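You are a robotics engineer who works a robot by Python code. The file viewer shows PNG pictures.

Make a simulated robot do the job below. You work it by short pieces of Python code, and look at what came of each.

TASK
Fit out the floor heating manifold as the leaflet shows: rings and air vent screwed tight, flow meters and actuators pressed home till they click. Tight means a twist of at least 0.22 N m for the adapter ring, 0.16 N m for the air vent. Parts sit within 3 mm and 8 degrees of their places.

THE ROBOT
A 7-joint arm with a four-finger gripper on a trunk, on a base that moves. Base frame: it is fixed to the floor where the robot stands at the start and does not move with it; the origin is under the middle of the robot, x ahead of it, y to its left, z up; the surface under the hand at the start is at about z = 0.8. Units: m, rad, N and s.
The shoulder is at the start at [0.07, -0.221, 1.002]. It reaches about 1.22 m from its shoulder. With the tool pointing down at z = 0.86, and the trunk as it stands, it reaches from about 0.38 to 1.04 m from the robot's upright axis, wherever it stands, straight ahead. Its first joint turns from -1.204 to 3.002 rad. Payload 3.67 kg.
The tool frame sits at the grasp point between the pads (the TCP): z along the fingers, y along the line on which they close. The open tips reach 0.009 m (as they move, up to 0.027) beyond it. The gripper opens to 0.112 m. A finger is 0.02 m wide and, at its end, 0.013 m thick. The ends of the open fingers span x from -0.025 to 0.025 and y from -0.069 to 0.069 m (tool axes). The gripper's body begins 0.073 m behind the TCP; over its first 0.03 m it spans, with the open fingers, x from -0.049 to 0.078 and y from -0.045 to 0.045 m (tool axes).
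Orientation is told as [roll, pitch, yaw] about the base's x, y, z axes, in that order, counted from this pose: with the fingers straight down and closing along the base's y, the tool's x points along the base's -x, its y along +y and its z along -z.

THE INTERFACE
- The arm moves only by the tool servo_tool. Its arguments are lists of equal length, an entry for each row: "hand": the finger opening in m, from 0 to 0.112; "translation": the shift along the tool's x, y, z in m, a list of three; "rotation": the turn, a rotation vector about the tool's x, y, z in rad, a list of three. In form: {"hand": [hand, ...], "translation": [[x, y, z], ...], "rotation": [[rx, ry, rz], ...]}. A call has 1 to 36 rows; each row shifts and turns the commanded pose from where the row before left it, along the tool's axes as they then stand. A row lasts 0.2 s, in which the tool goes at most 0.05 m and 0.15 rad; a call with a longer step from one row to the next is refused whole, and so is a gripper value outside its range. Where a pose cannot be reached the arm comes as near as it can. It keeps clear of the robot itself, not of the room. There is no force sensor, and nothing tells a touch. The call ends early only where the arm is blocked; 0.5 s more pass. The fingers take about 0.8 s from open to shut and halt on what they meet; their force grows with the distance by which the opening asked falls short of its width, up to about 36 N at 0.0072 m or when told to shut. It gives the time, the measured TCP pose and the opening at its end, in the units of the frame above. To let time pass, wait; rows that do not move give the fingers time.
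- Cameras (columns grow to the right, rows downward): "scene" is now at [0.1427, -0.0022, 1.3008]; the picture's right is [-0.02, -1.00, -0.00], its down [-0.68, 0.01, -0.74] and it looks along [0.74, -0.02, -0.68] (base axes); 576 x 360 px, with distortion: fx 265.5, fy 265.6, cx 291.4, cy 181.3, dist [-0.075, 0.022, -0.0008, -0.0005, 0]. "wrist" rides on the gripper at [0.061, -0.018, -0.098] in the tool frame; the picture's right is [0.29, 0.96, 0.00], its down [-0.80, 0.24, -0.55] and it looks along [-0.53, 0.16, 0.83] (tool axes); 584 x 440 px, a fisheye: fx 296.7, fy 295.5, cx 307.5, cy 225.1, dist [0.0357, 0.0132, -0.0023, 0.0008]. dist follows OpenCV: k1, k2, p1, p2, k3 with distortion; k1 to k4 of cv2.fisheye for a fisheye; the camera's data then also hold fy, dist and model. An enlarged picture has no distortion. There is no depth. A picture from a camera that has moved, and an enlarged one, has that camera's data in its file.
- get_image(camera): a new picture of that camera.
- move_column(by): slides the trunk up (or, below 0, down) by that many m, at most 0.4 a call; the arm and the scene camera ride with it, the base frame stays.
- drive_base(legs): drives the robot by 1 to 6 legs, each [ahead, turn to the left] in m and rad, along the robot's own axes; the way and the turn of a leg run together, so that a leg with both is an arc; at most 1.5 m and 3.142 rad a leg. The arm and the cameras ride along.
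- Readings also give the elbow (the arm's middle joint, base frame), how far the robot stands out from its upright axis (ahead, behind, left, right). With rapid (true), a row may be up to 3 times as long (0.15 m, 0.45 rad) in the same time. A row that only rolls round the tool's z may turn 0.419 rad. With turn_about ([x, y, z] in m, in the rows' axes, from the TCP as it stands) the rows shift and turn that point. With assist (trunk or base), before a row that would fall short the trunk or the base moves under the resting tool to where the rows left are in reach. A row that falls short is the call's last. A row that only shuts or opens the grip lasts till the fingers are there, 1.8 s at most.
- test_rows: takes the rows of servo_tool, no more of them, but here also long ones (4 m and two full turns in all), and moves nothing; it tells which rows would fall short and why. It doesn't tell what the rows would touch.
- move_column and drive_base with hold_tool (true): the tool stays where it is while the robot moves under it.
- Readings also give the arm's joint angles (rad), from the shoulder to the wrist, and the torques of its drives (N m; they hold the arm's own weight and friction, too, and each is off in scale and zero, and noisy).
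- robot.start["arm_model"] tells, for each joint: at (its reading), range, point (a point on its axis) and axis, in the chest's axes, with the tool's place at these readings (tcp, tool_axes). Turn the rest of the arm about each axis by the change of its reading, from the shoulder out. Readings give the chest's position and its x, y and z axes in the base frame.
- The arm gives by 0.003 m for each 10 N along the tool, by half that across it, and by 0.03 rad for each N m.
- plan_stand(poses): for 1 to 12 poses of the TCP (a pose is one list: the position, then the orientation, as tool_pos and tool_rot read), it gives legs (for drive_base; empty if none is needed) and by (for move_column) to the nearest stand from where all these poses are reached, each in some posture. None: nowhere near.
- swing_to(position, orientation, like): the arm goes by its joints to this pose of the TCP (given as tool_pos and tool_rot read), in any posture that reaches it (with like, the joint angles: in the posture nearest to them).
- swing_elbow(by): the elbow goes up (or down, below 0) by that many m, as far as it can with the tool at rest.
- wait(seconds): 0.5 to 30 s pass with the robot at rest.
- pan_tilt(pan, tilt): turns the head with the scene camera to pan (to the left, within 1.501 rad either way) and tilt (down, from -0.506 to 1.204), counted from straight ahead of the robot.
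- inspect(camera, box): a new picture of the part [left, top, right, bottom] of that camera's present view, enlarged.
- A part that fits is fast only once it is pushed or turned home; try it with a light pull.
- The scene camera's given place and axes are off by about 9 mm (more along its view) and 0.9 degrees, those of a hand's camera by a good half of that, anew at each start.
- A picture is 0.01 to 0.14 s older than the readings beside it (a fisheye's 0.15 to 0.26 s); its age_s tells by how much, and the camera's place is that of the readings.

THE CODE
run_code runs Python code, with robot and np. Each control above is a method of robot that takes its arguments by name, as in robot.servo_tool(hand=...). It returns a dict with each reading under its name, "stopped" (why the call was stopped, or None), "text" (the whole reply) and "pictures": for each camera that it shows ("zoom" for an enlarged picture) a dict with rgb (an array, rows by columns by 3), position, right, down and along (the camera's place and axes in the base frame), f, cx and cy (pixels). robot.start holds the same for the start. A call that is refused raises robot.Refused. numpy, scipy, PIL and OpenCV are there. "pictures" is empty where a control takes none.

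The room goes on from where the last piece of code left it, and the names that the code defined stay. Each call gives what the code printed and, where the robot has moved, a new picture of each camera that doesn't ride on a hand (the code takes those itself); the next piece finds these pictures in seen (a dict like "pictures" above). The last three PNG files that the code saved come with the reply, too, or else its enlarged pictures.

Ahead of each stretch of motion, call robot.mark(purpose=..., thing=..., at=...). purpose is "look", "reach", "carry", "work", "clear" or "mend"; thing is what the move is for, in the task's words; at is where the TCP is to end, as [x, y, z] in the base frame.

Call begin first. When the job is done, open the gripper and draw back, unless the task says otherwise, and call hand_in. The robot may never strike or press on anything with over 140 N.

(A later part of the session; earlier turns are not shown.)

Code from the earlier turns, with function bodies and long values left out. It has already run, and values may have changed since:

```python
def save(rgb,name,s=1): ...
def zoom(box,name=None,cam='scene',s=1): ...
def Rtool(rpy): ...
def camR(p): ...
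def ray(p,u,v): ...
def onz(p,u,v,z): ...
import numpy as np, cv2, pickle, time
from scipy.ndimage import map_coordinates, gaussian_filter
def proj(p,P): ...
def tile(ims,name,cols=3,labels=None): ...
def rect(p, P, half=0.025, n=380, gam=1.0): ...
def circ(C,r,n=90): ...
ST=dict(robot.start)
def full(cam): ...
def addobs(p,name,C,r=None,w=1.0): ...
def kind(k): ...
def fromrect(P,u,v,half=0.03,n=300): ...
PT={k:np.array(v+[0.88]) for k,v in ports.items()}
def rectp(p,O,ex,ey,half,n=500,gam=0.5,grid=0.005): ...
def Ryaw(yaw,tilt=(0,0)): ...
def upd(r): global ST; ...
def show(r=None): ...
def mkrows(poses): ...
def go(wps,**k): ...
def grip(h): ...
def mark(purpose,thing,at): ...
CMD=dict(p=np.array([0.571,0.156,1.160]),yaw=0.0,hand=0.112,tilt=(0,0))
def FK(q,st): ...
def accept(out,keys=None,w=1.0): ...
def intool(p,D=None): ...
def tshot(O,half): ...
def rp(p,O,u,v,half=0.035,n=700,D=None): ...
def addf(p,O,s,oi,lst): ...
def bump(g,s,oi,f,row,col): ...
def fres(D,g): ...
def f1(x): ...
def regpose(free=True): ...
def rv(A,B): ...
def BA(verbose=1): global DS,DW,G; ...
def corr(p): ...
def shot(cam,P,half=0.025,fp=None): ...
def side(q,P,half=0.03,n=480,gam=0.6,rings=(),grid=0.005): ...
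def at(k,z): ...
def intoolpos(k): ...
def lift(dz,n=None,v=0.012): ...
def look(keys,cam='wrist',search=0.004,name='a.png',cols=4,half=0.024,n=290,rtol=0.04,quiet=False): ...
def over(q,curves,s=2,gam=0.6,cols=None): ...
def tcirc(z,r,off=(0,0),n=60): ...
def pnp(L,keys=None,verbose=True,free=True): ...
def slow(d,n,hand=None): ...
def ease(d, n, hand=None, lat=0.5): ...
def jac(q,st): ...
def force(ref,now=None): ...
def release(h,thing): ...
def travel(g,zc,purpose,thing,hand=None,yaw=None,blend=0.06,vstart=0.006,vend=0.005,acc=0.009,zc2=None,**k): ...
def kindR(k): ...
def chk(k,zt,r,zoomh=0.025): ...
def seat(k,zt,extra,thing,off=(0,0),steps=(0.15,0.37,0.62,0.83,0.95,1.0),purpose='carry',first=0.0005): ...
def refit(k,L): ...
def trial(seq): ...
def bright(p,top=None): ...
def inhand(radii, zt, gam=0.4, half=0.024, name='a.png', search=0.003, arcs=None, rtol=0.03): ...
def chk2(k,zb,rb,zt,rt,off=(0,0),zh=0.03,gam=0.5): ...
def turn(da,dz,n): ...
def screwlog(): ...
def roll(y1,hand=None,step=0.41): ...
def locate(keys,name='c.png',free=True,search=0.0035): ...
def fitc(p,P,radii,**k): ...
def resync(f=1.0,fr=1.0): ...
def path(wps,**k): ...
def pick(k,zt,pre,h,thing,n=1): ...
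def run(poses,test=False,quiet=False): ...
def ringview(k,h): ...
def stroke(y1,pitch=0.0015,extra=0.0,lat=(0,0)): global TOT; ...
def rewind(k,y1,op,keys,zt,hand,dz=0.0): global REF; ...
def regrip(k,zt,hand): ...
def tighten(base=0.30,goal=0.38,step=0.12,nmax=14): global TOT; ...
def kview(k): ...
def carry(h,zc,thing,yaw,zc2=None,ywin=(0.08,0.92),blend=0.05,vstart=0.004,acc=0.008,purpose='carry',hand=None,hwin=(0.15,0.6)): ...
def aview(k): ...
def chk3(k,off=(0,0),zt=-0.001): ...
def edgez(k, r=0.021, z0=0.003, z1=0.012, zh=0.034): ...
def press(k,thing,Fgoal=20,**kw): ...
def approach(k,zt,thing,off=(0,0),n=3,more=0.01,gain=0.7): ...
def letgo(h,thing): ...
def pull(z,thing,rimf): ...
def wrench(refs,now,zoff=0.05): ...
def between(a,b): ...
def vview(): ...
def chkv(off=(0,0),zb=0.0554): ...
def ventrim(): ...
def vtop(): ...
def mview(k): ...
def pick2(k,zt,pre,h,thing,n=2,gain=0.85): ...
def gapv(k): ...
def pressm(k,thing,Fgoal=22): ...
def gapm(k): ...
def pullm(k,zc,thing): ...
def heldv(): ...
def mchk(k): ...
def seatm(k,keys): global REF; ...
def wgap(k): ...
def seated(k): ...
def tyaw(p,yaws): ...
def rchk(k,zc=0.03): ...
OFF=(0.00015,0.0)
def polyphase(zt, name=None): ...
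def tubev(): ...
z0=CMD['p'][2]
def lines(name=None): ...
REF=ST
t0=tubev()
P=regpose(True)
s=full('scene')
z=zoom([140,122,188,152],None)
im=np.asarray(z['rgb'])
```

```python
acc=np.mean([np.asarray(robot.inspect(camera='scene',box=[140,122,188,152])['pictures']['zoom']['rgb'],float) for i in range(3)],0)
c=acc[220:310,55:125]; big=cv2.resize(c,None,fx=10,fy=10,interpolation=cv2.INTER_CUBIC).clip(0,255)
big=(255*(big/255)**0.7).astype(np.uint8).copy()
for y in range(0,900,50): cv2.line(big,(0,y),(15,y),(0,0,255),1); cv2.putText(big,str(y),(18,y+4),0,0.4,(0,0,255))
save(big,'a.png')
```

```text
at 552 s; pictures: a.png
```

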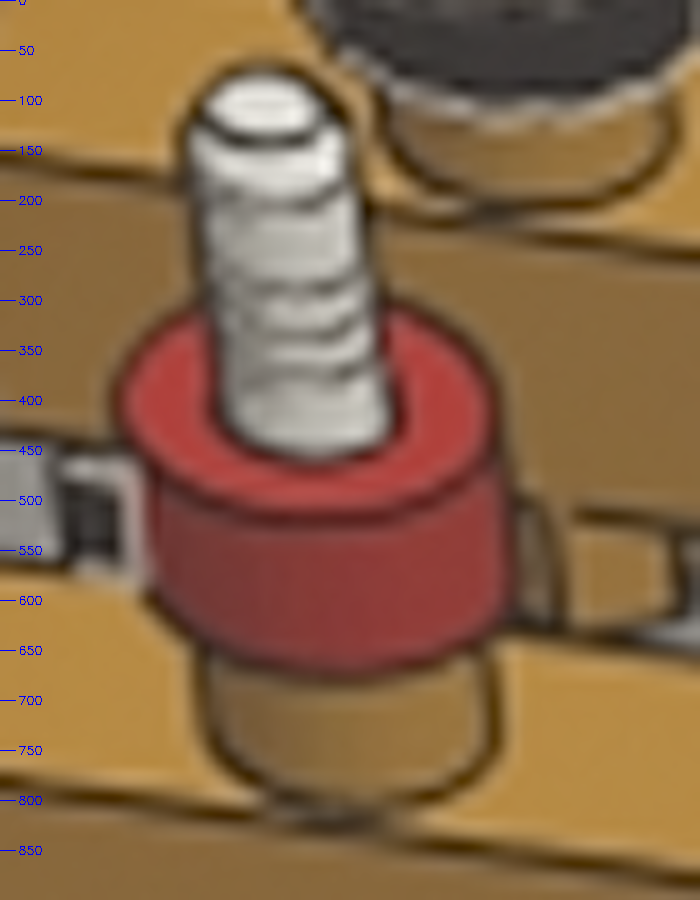

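```python
z=tshot([0,0,0.004],0.02); q=intool(z)
d=q['position'][:2]/np.linalg.norm(q['position'][:2])
def hz(v,r):
    zs=np.arange(-0.04,0.03,0.00005); W=np.stack([d[0]*r+0*zs,d[1]*r+0*zs,zs],1); uv=proj(q,W); return zs[np.abs(uv[:,1]-v).argmin()]
e,ls=lines(); print(e,ls)
zt=hz(e-0.5,0.00825); print('ring top',zt,[round((zt-hz(v,0.00755))*1000,1) for v in ls+[402]])
```

```text
156 [np.float64(227.8), np.float64(266.0), np.float64(307.5)]
ring top 0.009050000000001404 [np.float64(9.2), np.float64(14.2), np.float64(19.1), np.float64(29.0)]
at 552 s; pictures: 1949_zoom.png, 1951_zoom.png
```

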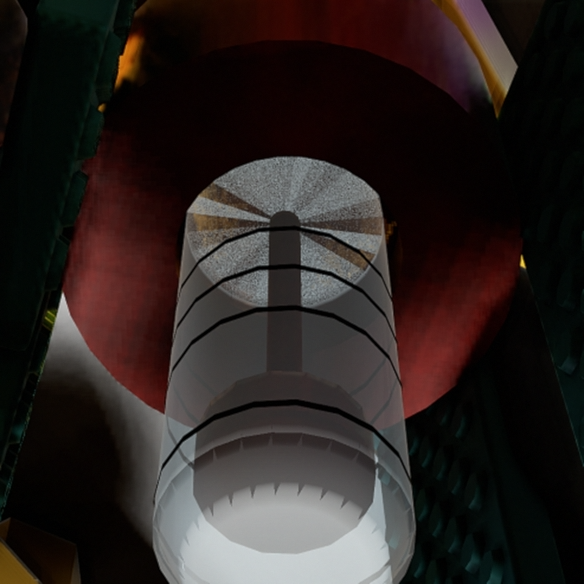

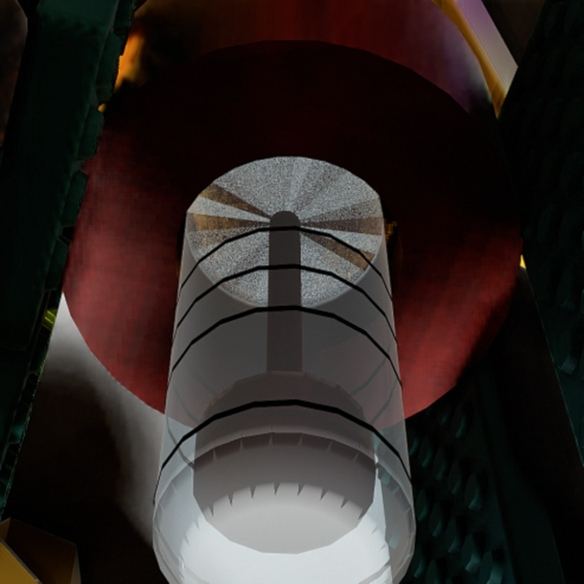

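```python
mark('clear','red ring',CMD['p']+[0,0,0.06])
p=CMD['p'].copy()
run([(p+[0,0,0.003],CMD['yaw'],0.024),(p+[0,0,0.006],CMD['yaw'],0.030),(p+[0,0,0.006],CMD['yaw'],0.050)],quiet=True)
h=PT['r3']+[0,0,0.028]
carry(h,1.0,'red ring',0.74,purpose='reach',hand=0.056,ywin=(0.2,0.9),hwin=(0.25,0.7))
L=locate(['r3']); print(intoolpos('r3'))
def rseated(k):
    z=shot('scene',PT[k]+[0,0,0.015],0.035); return over(corr(z),[circ(PT[k]+[0,0,0.0116],0.017,50),circ(PT[k]+[0,0,0.0116-0.018],0.017,50),circ(PT[k]+[0,0,0.043],0.0075,30)],1.3,0.6)
save(rseated('f4'),'a.png')
```

```text
17 every row is in reach
t 556.2 pos [0.6674, -0.126, 0.8578] err [-1.3 -1.4 -0.3] rot [-0.001, 0.003, 0.737] grip 0.0567 stop None
   q [2.194, 0.649, 0.941, 1.979, -1.185, -1.204, 0.363] tau [56.43, -8.89, 16.19, -7.76, -0.11, -0.05, 0.31] chest z 1.0065
true-cmd [-0.6 -0.7  0.2] read [-1.2 -1.4 -0.3] cam [-1.6 -2.  -0.2] rot [-1.4  4.1 -3.8] res {'r3': 0.07}
[-0.001   0.0001  0.0281]
at 557 s; pictures: scene, c.png, a.png
```

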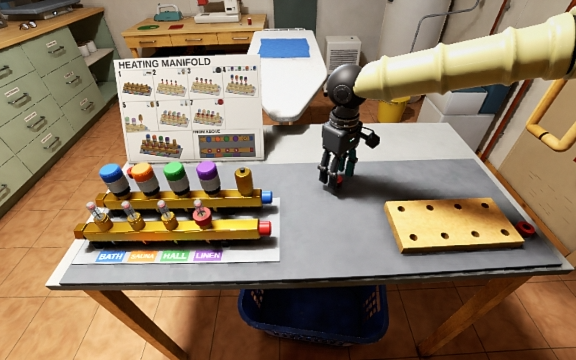

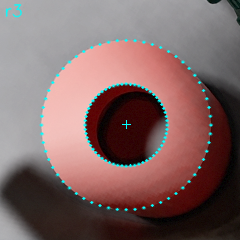

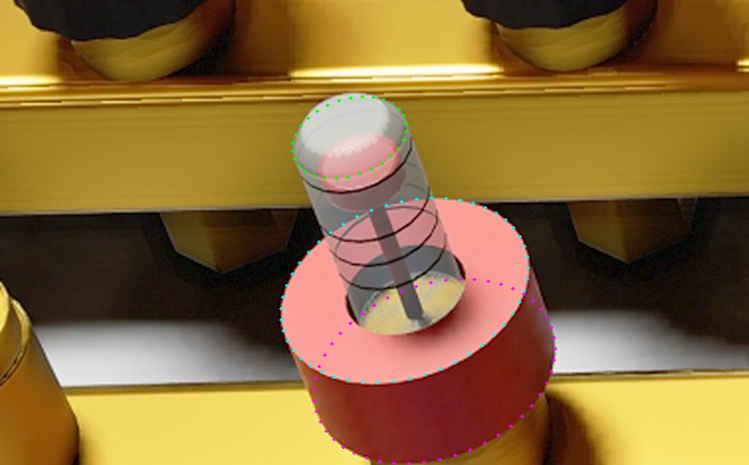

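```python
resync(0.5,0.7)
pick2('r3',0.0125,0.040,0.027,'red ring',n=3,gain=0.9)
upd(robot.wait(seconds=0.5)); P=regpose(True); P['p']=(P['rp']+P['kp'])/2
zt=float(intoolpos('r3')[2]); print(intoolpos('r3'))
C,C2,vis=inhand([0.017,0.00825],zt,gam=0.6,name='d.png')
assert 0.029<ST['grip_width']<0.034 and np.linalg.norm(C[:2])<0.002
ZR=float((C[2]+C2[2])/2); OFF=tuple((C[:2]+C2[:2])/2); print(ZR,OFF)
h=np.array([PT['f3'][0],PT['f3'][1],0.9385+ZR+0.018+0.009])
carry(h,1.01,'red ring',0.74)
save(full('wrist')['rgb'],'b.png',1.5)
L=locate(['mf2','ab4','ab3','ab2','vt']); print(intoolpos('mf3')); rchk('f3',0.04)
```

```text
pick corr [  0.6   0.6 -15.7]
t 558.4 pos [0.6688, -0.1245, 0.8418] err [-0.2 -0.2 -0.8] rot [-0.002, -0.002, 0.736] grip 0.0311 stop None
   q [2.18, 0.642, 0.925, 1.986, -1.206, -1.175, 0.375] tau [55.94, -8.21, 16.5, -7.93, 0.0, -0.12, 0.34] chest z 1.0064
[-0.0003 -0.0001  0.0118]
in hand at [-0.4   0.22 11.78] r [17.1  8.3] by size [-0.04  0.11 11.13]
0.011452524687313833 (np.float64(-0.00021912359405233794), np.float64(0.0001635464092319663))
17 every row is in reach
t 562.8 pos [0.494, 0.2427, 0.9777] err [-0.2  0.2  0.7] rot [-0.001, -0.006, 0.738] grip 0.0311 stop None
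   q [2.346, 0.038, 1.253, 1.859, -0.846, -1.169, 0.801] tau [50.11, 13.61, 13.1, -13.05, -0.04, -0.08, 0.25] chest z 1.0067
true-cmd [0.5 2.3 0.7] read [-0.1  0.   0.9] cam [-1.   1.8  0.2] rot [ 2.2 -2.4 -3.4] res {'mf2': 1.51, 'ab4': 0.04, 'ab3': 0.88, 'ab2': 0.2, 'vt': 1.24}
[ 0.0022 -0.0013  0.0774]
at 563 s; pictures: scene, b.png, c.png, a.png
```

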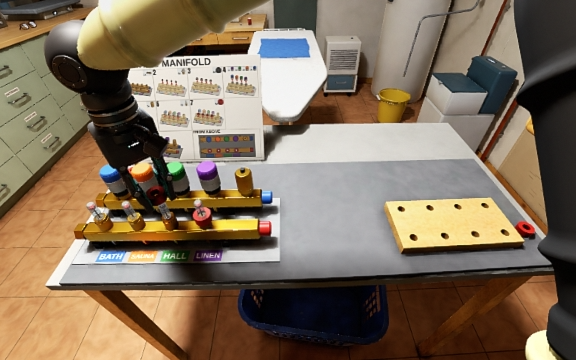

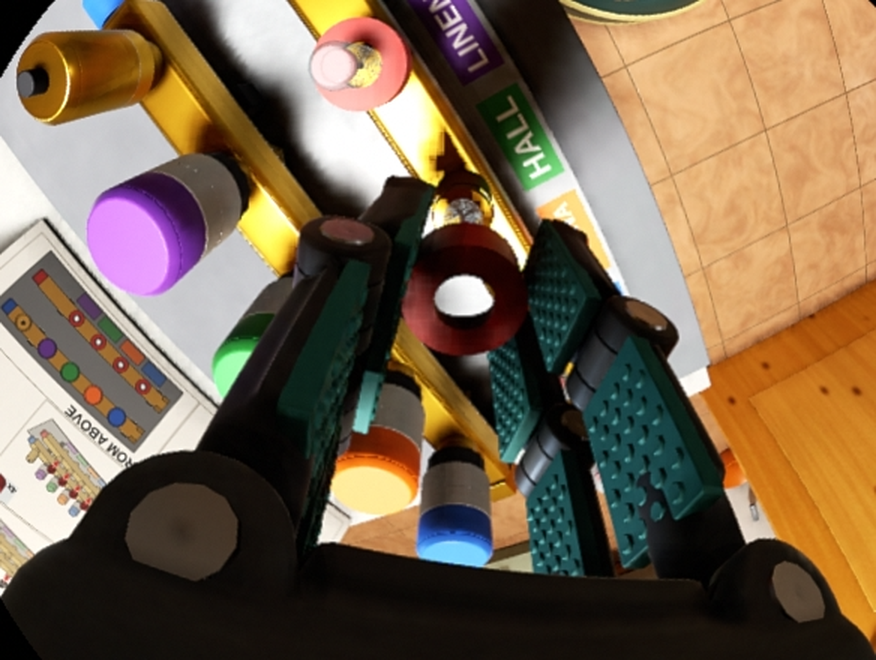

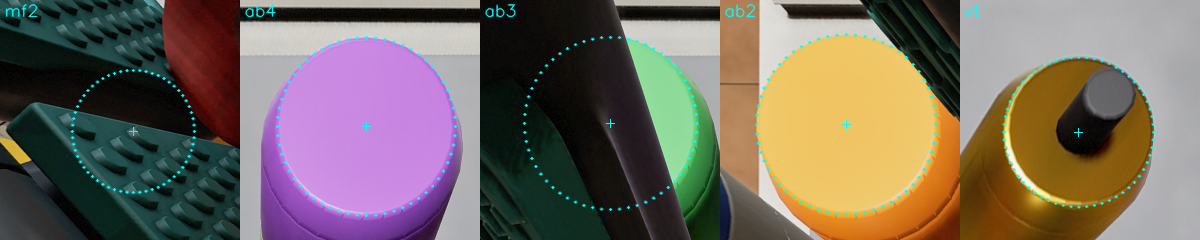

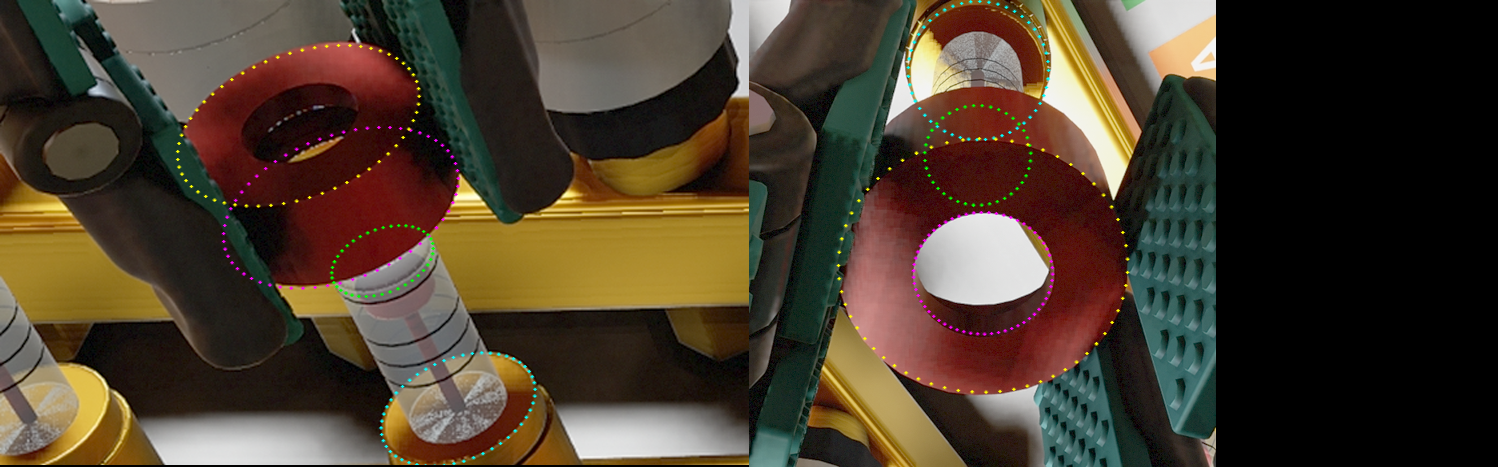

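```python
L=look(['ab4','ab2','mf3'],search=0.003,name='d.png',quiet=True,n=240,cols=5); pnp(L,free=True); print(intoolpos('mf3'))
approach('mf3',ZR+0.0056+0.0385+0.003,'red ring',off=OFF,n=4,gain=0.7,more=0.04)
L=locate(['ab4','ab2','mf3']); print(intoolpos('mf3')); rchk('f3',0.035)
```

```text
true-cmd [0.6 2.  0.7] read [-0.1  0.   0.9] cam [-1.   1.8  0.2] rot [ 2.4 -2.4 -3.1] res {'ab4': 0.19, 'ab2': 0.35, 'mf3': 1.73}
[ 0.0021 -0.0011  0.0775]
t 564.3 pos [0.4921, 0.2396, 0.9589] err [-1.9 -2.2  0.5] rot [-0.003, -0.002, 0.734] grip 0.0311 stop None
   q [2.342, 0.035, 1.23, 1.883, -0.859, -1.134, 0.812] tau [49.29, 12.53, 13.14, -12.92, -0.11, -0.08, 0.28] chest z 1.0067
true-cmd [-2.  -1.9  1.2] read [-1.9 -2.   0.7] cam [-2.8 -3.1 -0.2] rot [ 2.5 -2.2 -1.5] res {'ab4': 0.42, 'ab2': 0.06, 'mf3': 3.0}
[-0.0032  0.0004  0.0594]
at 565 s; pictures: scene, d.png, c.png, a.png
```

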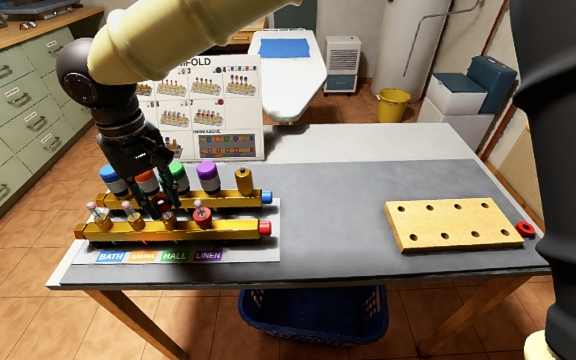

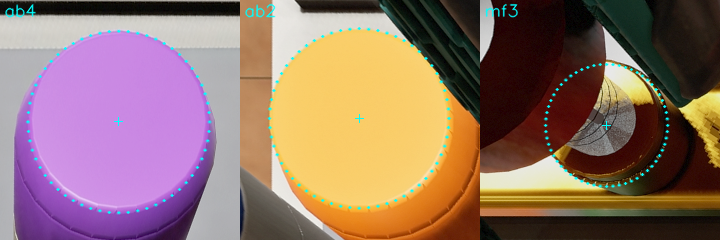

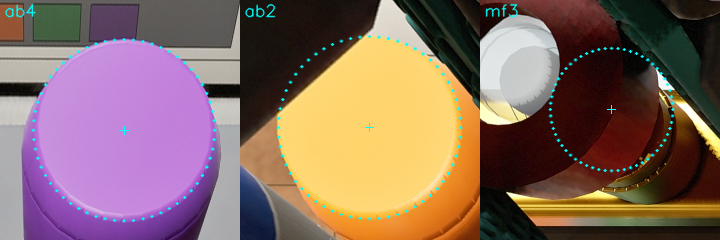

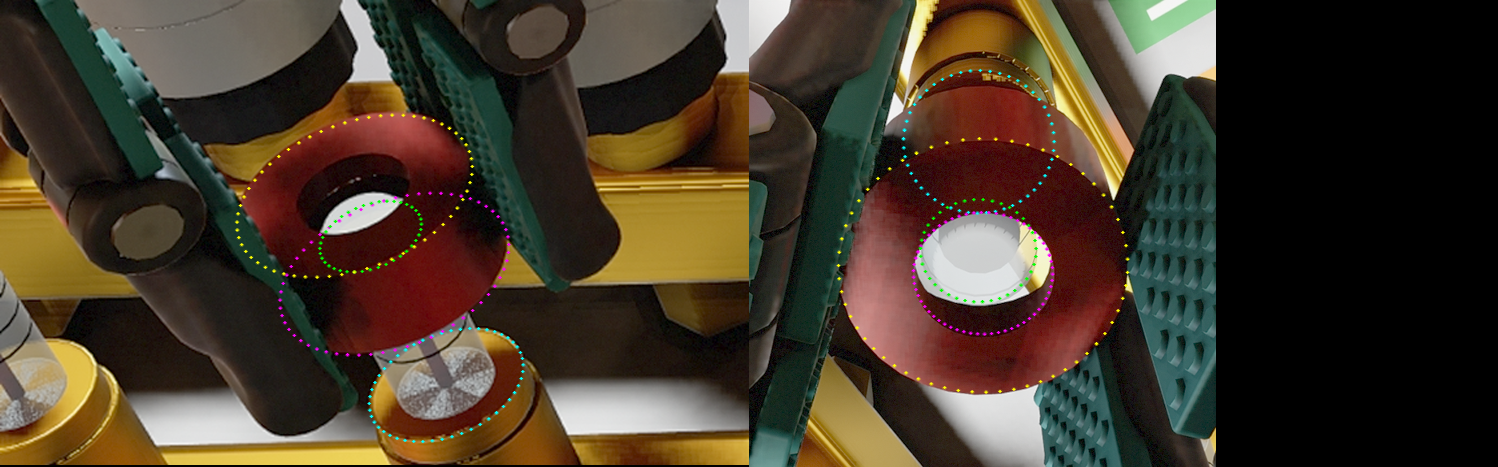

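```python
approach('mf3',ZR+0.0056+0.0385+0.0008,'red ring',off=OFF,n=2,gain=0.7,more=0.037)
L=locate(['ab4','ab2']); print(intoolpos('mf3')); rchk('f3',0.035)
```

```text
t 565.6 pos [0.4949, 0.2404, 0.9548] err [ 0.5 -2.  -1.1] rot [-0.001, -0.005, 0.739] grip 0.0311 stop None
   q [2.339, 0.031, 1.225, 1.88, -0.862, -1.131, 0.81] tau [49.22, 13.17, 13.37, -12.78, -0.01, -0.1, 0.24] chest z 1.0067
true-cmd [-0.1 -0.6  0.3] read [ 0.5 -1.9 -1.1] cam [-0.3 -1.4 -0.6] rot [ 0.9 -3.2 -0.4] res {'ab4': 0.03, 'ab2': 0.07}
[-0.0003  0.0007  0.056 ]
at 566 s; pictures: scene, c.png, a.png
```

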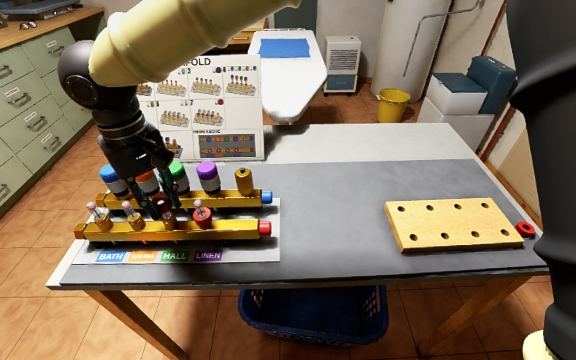

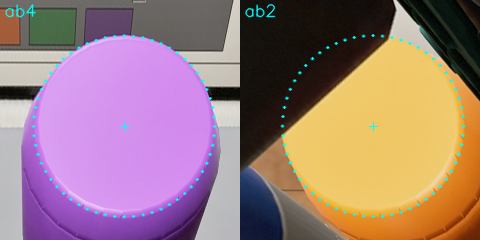

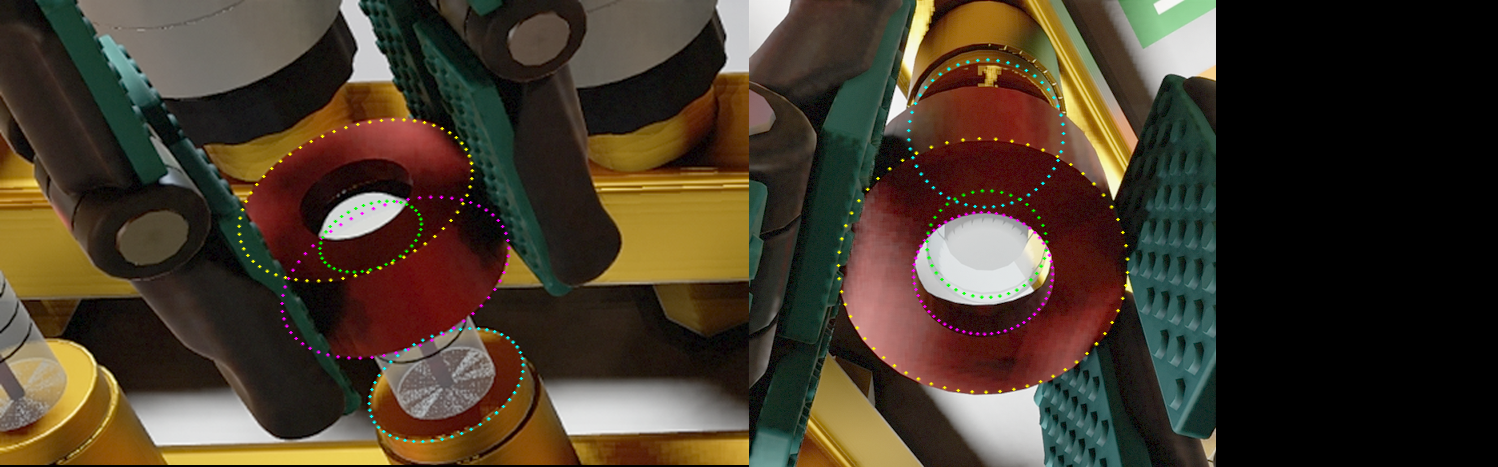

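```python
REF=seat('mf3',ZR+0.0056,0.002,'red ring',off=OFF,steps=(0.04,0.12,0.26,0.44,0.62,0.77,0.89,0.96,1.0))
L=locate(['ab4']); print(intoolpos('mf3'),ZR+0.0056,force(REF)); rchk('f3',0.015)
```

```text
seat corr [ -0.2   0.5 -39. ]
t 568.2 pos [0.4933, 0.2419, 0.9173] err [-1.  -0.9  2.3] rot [-0.001, -0.004, 0.739] grip 0.0311 stop None
   q [2.307, 0.007, 1.19, 1.902, -0.904, -1.075, 0.836] tau [45.55, 11.29, 11.46, -10.85, 0.06, 0.13, 0.27] chest z 1.0083
force [ 0.2 -0.9  6.8]
Traceback (most recent call last):
  File "code172", line 2, in <module>
    L=locate(['ab4']); print(intoolpos('mf3'),ZR+0.0056,force(REF)); rchk('f3',0.015)
  File "code51", line 4, in locate
    L=look(keys,search=search,name=name,quiet=True,n=240,cols=5); pnp(L,free=free); return L
  File "code23", line 10, in look
    if name: tile(vs,name,cols,lab)
             ~~~~^^^^^^^^^^^^^^^^^^
ValueError: max() iterable argument is empty
at 569 s; pictures: scene
```

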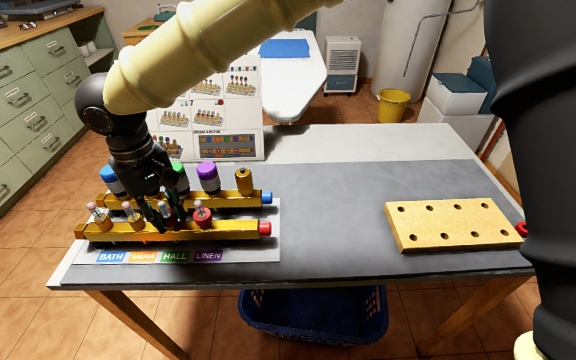

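```python
def depth():
    global q,d
    z=tshot([0,0,0.004],0.02); q=intool(z); d=q['position'][:2]/np.linalg.norm(q['position'][:2])
    e,ls=lines(); zt=hz(e-0.5,0.00825); print('ring top',round(zt*1000,1),'lines',[round((zt-hz(v,0.00755))*1000,1) for v in ls])
print(intoolpos('mf3')); depth(); rchk('f3',0.015)
s=full('scene'); save(s['rgb'],'b.png',2)
```

```text
[-0.0014 -0.0003  0.0173]
ring top 11.1 lines [np.float64(8.2), np.float64(13.2), np.float64(18.2), np.float64(28.2), np.float64(31.3), np.float64(45.3)]
at 569 s; pictures: a.png, b.png
```

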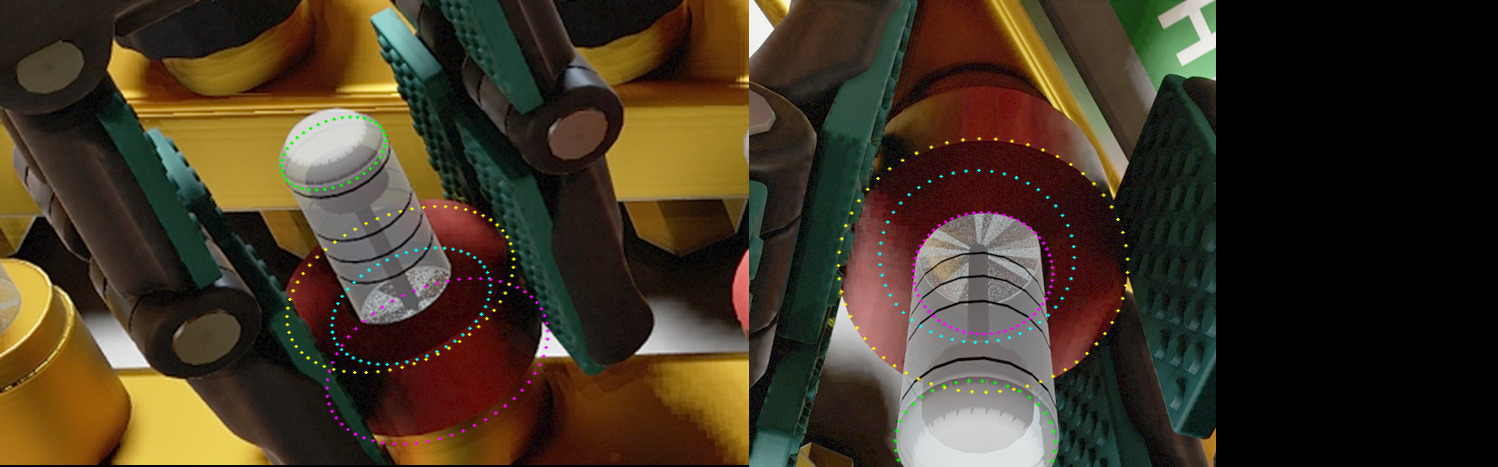

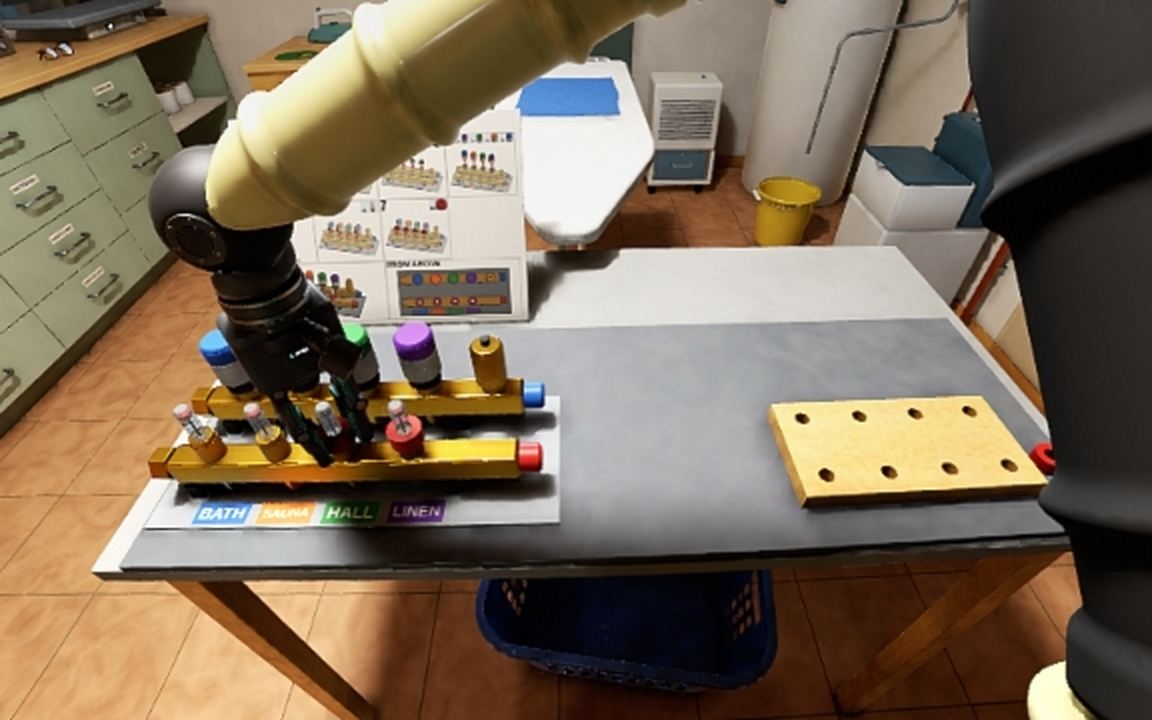

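```python
mark('clear','red ring',CMD['p']+[0,0,0.06])
p=CMD['p'].copy()
run([(p+[0,0,0.002],CMD['yaw'],0.050)],quiet=True)
h=PT['r4']+[0,-0.001,0.038]
carry(h,1.0,'red ring',np.pi/2,purpose='reach',hand=0.056,ywin=(0.2,0.85),hwin=(0.25,0.7))
L=locate(['r4','i4'][:1],search=0.005); print(intoolpos('r4')); save(full('wrist')['rgb'],'b.png',1.5)
tile([rseated('f3'),rseated('f4')],'a.png',2)
```

```text
25 every row is in reach
t 575.5 pos [0.4931, -0.5406, 0.8689] err [ 3.4 -2.9  0.8] rot [-0.003, -0.002, 1.578] grip 0.0552 stop None
   q [2.463, 1.676, 0.92, 2.164, -1.506, -1.81, -1.052] tau [21.97, -34.48, 17.54, -1.19, 0.04, -0.02, 0.35] chest z 1.0067
true-cmd [ 2.6 -2.2  1. ] read [ 3.4 -2.9  0.9] cam [ 2.1 -2.5  1.2] rot [-0.3 -2.6  7.4] res {'r4': 0.02}
[-0.0032  0.0027  0.039 ]
at 576 s; pictures: scene, c.png, b.png, a.png
```

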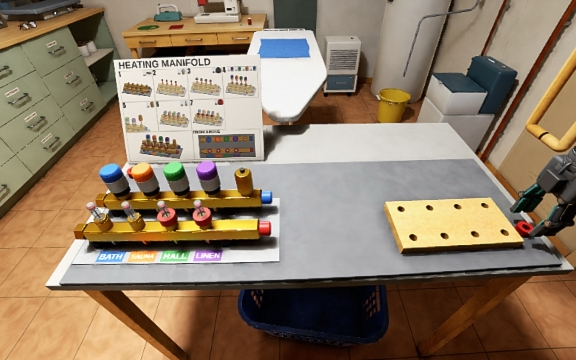

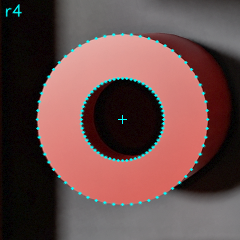

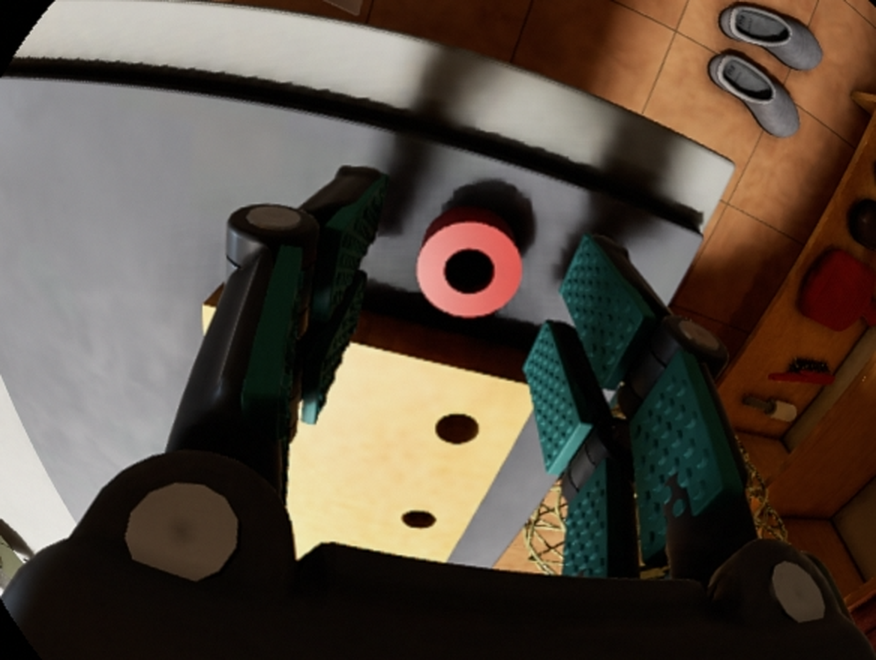

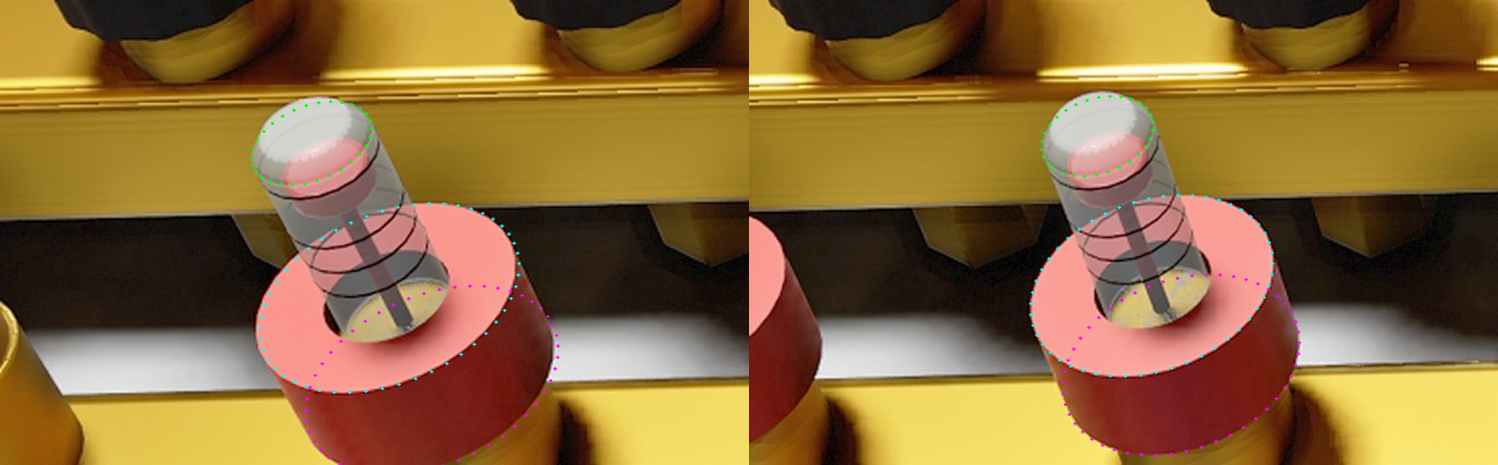

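```python
z=shot('wrist',PT['r4']+[0,0.02,0],0.05)
xs=np.linspace(0.45,0.54,46)
save(over(corr(z),[np.stack([xs,0*xs-0.501,0*xs+0.8354],1),np.stack([xs,0*xs-0.5117,0*xs+0.8354],1),circ(PT['r4'],0.017)],1.4,0.6),'a.png')
```

```text
at 576 s; pictures: a.png
```

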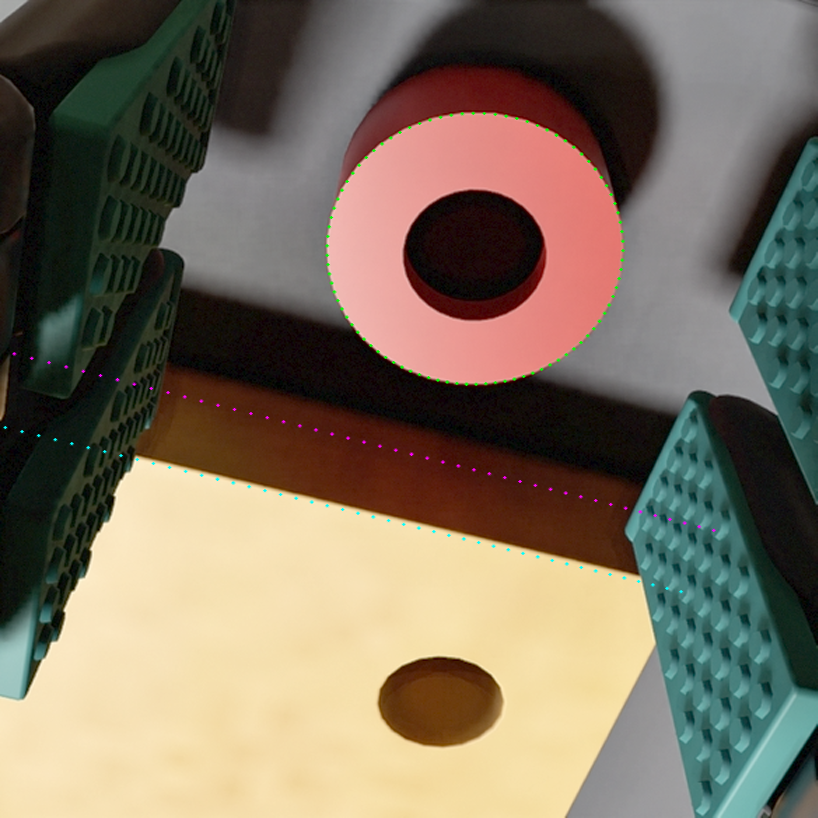

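```python
resync(0.6,0.7)
pick2('r4',0.013,0.041,0.027,'red ring',n=4,gain=0.85)
upd(robot.wait(seconds=0.5)); P=regpose(True); P['p']=(P['rp']+P['kp'])/2
zt=float(intoolpos('r4')[2]); print(intoolpos('r4'))
C,C2,vis=inhand([0.017,0.00825],zt,gam=0.6,name='d.png')
```

```text
pick corr [ -2.3   2.7 -26. ]
t 577.9 pos [0.489, -0.5362, 0.8428] err [0.  0.1 0.1] rot [0.001, 0.006, 1.577] grip 0.0312 stop None
   q [2.436, 1.689, 0.892, 2.185, -1.543, -1.775, -1.047] tau [21.62, -34.3, 17.83, -0.18, 0.06, -0.05, 0.35] chest z 1.0067
[ 0.0009 -0.0003  0.0127]
in hand at [-0.33  0.5  12.72] r [17.34  8.37] by size [ 0.62  0.2  10.95]
at 578 s; pictures: scene, d.png
```

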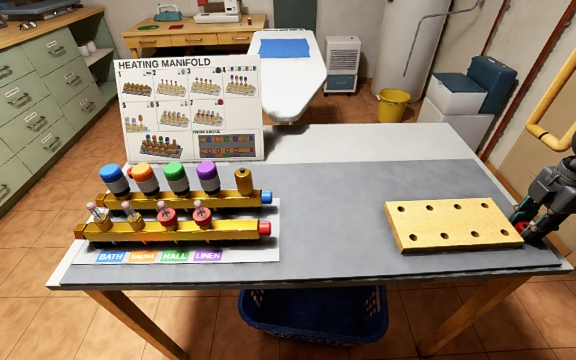

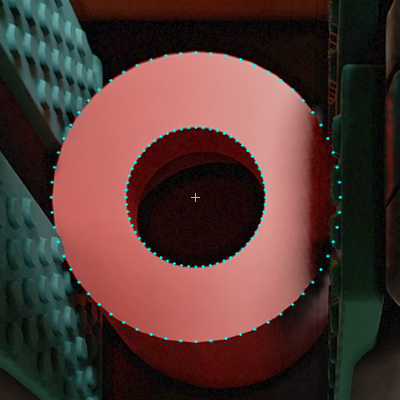

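```python
ZR=float((C[2]+C2[2])/2); OFF=tuple((C[:2]+C2[:2])/2); print(ZR,OFF)
h=np.array([PT['f2'][0],PT['f2'][1],0.9385+ZR+0.018+0.009])
carry(h,1.01,'red ring',np.pi/2)
L=locate(['ab3','ab2','ab1']); print(intoolpos('mf2')); rchk('f2',0.04); save(full('wrist')['rgb'],'b.png',1.5)
```

```text
0.01183369715227903 (np.float64(0.0001408389517242822), np.float64(0.00034869824075771665))
27 every row is in reach
t 584.8 pos [0.4972, 0.3147, 0.9757] err [ 2.9  2.2 -1.6] rot [0.004, 0.002, 1.567] grip 0.0312 stop None
   q [2.274, -0.079, 1.314, 1.709, -0.871, -1.237, 0.002] tau [50.52, 15.5, 14.61, -13.21, 0.1, -0.14, 0.29] chest z 1.007
true-cmd [ 2.3  3.2 -1.5] read [ 2.8  2.4 -1.4] cam [ 1.7  3.3 -1.7] rot [-3.5  3.5 -3. ] res {'ab2': 0.12, 'ab1': 0.1}
[0.003  0.002  0.0756]
at 585 s; pictures: scene, c.png, a.png, b.png
```

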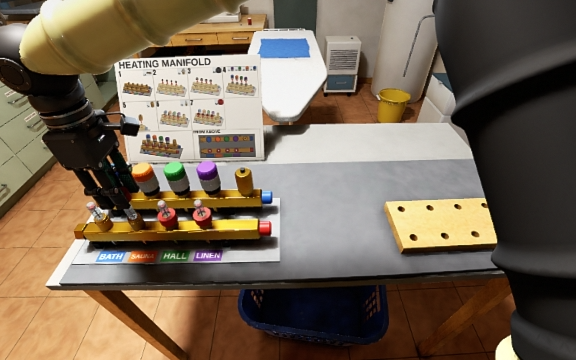

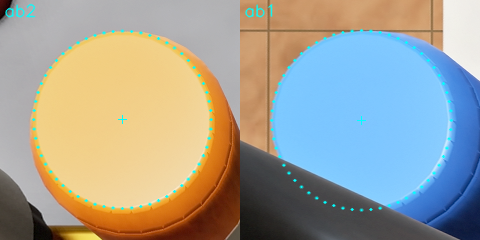

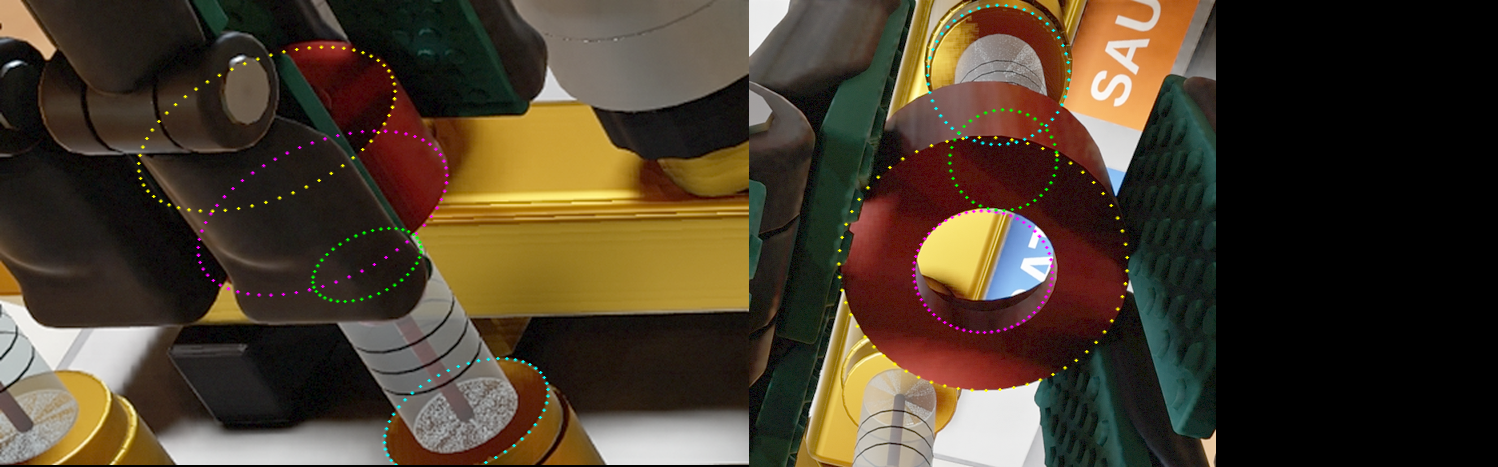

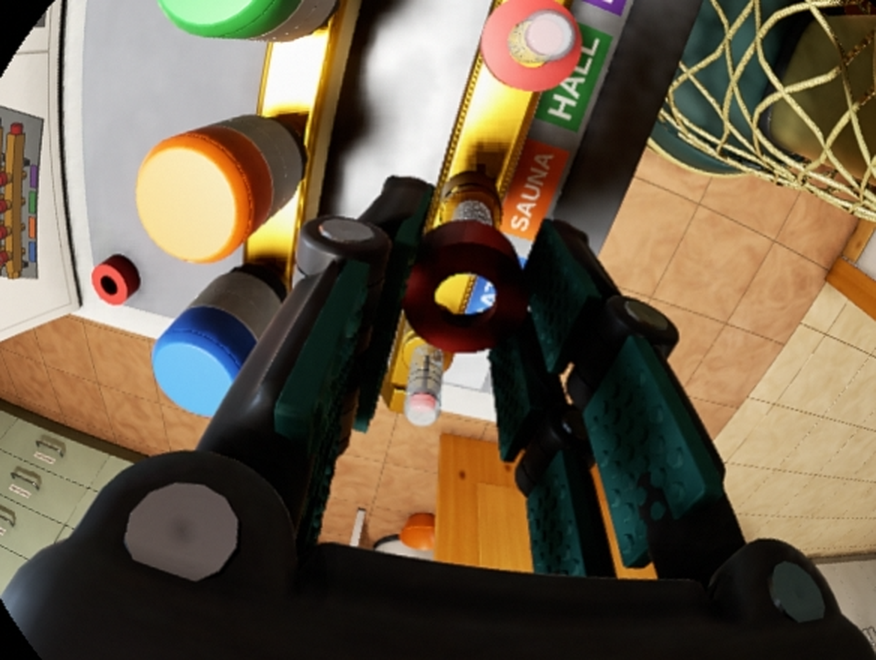

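```python
approach('mf2',ZR+0.0056+0.0385+0.003,'red ring',off=OFF,n=4,gain=0.65,more=0.04)
L=locate(['ab2','ab1','mf1']); print(intoolpos('mf2')); rchk('f2',0.035)
```

```text
t 586.5 pos [0.496, 0.3129, 0.9575] err [ 1.7  0.7 -2.4] rot [0.004, 0.004, 1.567] grip 0.0312 stop None
   q [2.258, -0.082, 1.302, 1.726, -0.892, -1.216, 0.016] tau [50.26, 16.27, 14.69, -12.4, -0.07, -0.08, 0.28] chest z 1.0072
true-cmd [ 2.   1.6 -1.5] read [ 1.7  0.6 -2.2] cam [ 1.1  0.5 -1.1] rot [-2.8  4.9 -0.9] res {'ab2': 0.14, 'ab1': 0.07, 'mf1': 0.1}
[0.0011 0.0017 0.0582]
at 587 s; pictures: scene, c.png, a.png
```

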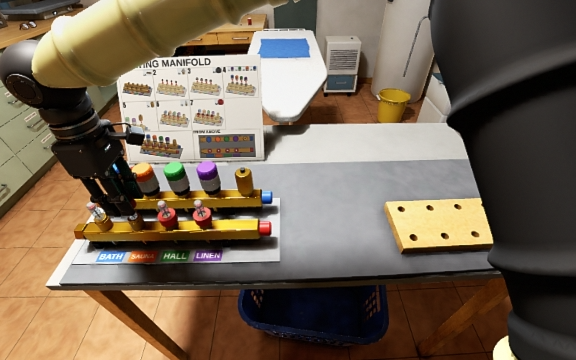

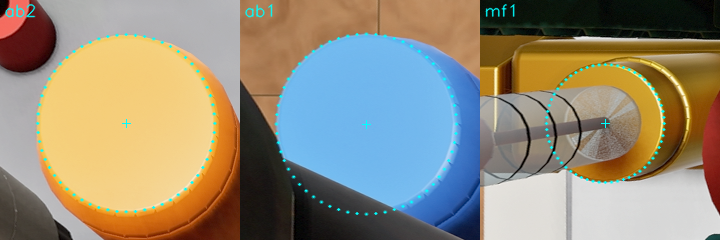

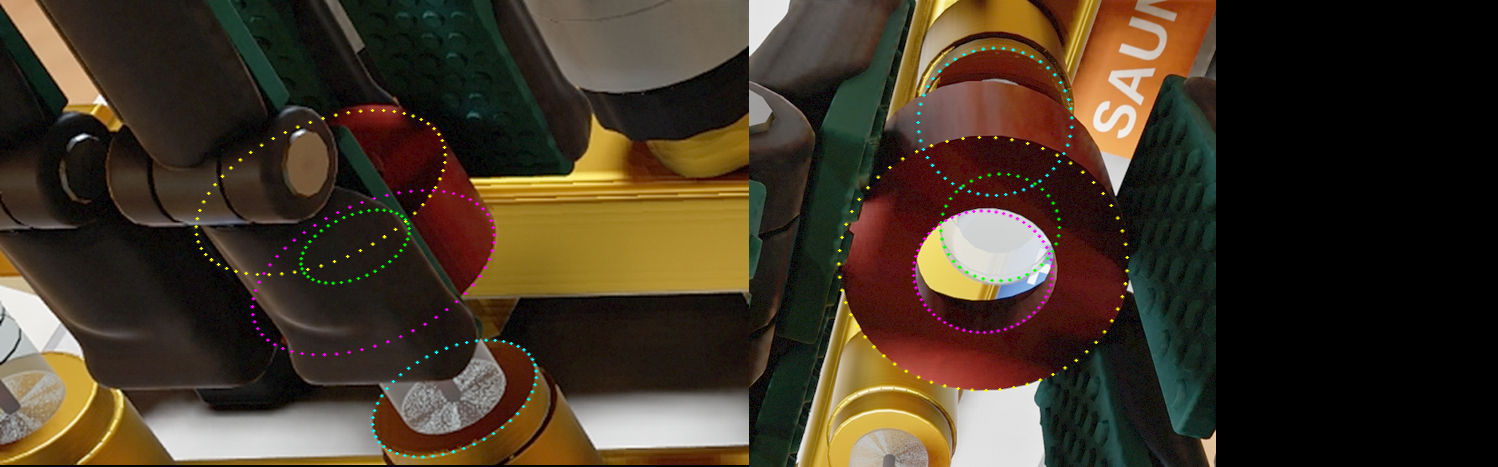

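```python
approach('mf2',ZR+0.0056+0.0385+0.0003,'red ring',off=OFF,n=2,gain=0.8,more=0.037)
L=locate(['ab2','ab1','mf1']); t=intoolpos('mf2'); print(t); rchk('f2',0.035)
if np.linalg.norm(t[:2]-OFF)<0.0013:
    REF=seat('mf2',ZR+0.0056,0.002,'red ring',off=OFF,steps=(0.04,0.12,0.26,0.44,0.62,0.77,0.89,0.96,1.0))
    L=locate(['mf1']); print(intoolpos('mf2'),ZR+0.0056,force(REF)); depth(); rchk('f2',0.015)
```

```text
t 587.7 pos [0.4959, 0.3132, 0.9566] err [ 1.7  1.  -0.6] rot [-0.006, -0.005, 1.567] grip 0.0312 stop None
   q [2.262, -0.077, 1.299, 1.738, -0.901, -1.201, 0.023] tau [50.22, 15.43, 14.22, -12.79, 0.13, -0.07, 0.24] chest z 1.0072
true-cmd [ 1.4  0.6 -0.8] read [ 1.5  1.  -0.4] cam [ 1.2 -1.1 -1. ] rot [ 3.7 -5.  -0.7] res {'ab2': 0.06, 'ab1': 0.08, 'mf1': 0.1}
[0.0005 0.0016 0.0561]
at 588 s; pictures: scene, c.png, a.png
```

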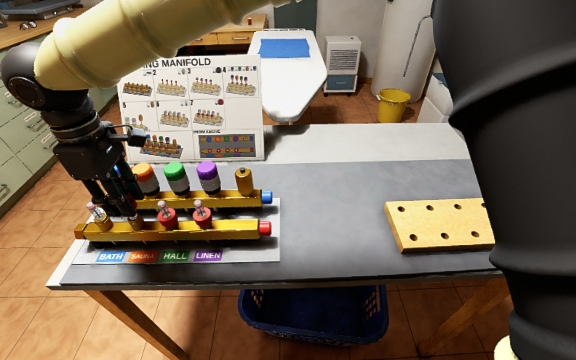

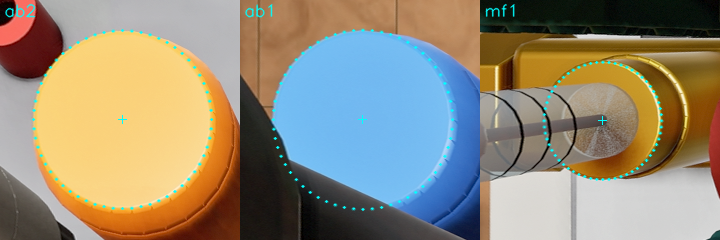

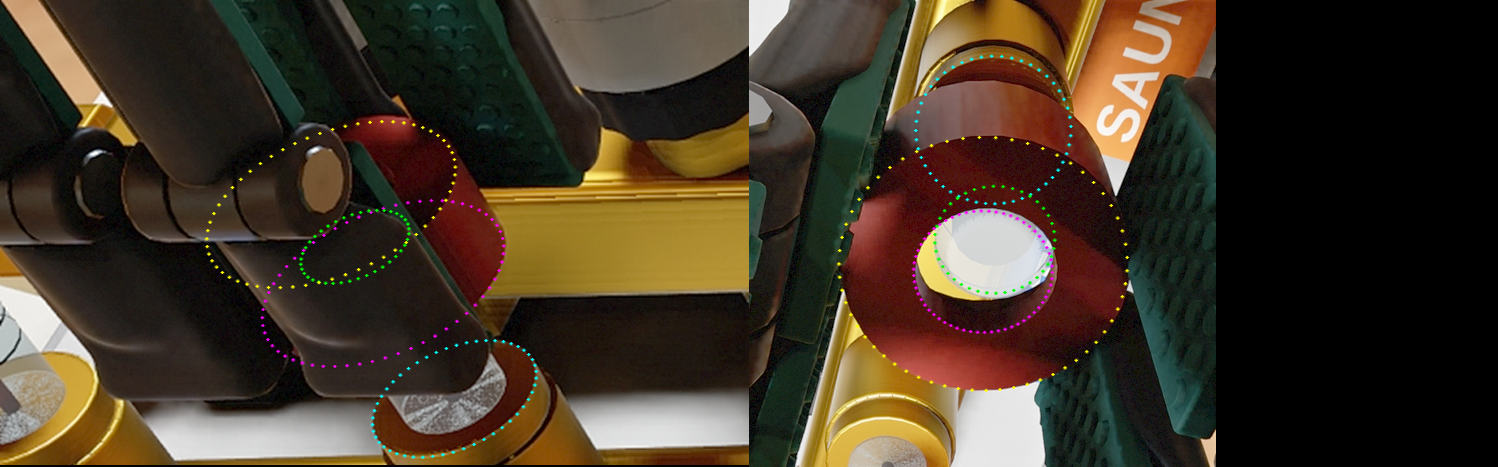

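```python
REF=seat('mf2',ZR+0.0056,0.002,'red ring',off=OFF,steps=(0.04,0.12,0.26,0.44,0.62,0.77,0.89,0.96,1.0),first=0.0002)
L=locate(['mf1']); print(intoolpos('mf2'),ZR+0.0056,force(REF)); depth(); rchk('f2',0.015)
```

```text
seat corr [ -1.1  -0.2 -38.7]
t 590.4 pos [0.4936, 0.3118, 0.9177] err [ 0.5 -0.2  1.2] rot [-0.004, -0.006, 1.567] grip 0.0308 stop None
   q [2.234, -0.094, 1.262, 1.765, -0.937, -1.145, 0.047] tau [48.72, 14.37, 11.85, -11.04, -0.37, -0.14, 0.25] chest z 1.0074
force [-1.5  0.2  5.9]
true-cmd [ 1.3 -0.3  1. ] read [ 0.4 -0.3  1.2] cam [1.4 0.  2.1] rot [ 5.7 -1.3 -1.5] res {'mf1': 0.05}
[-0.0008  0.0002  0.0173] 0.01743369715227903 [-1.1  0.5  3.8]
ring top 11.6 lines [np.float64(9.8), np.float64(14.8), np.float64(19.7), np.float64(29.7), np.float64(32.6)]
at 591 s; pictures: scene, c.png, a.png
```

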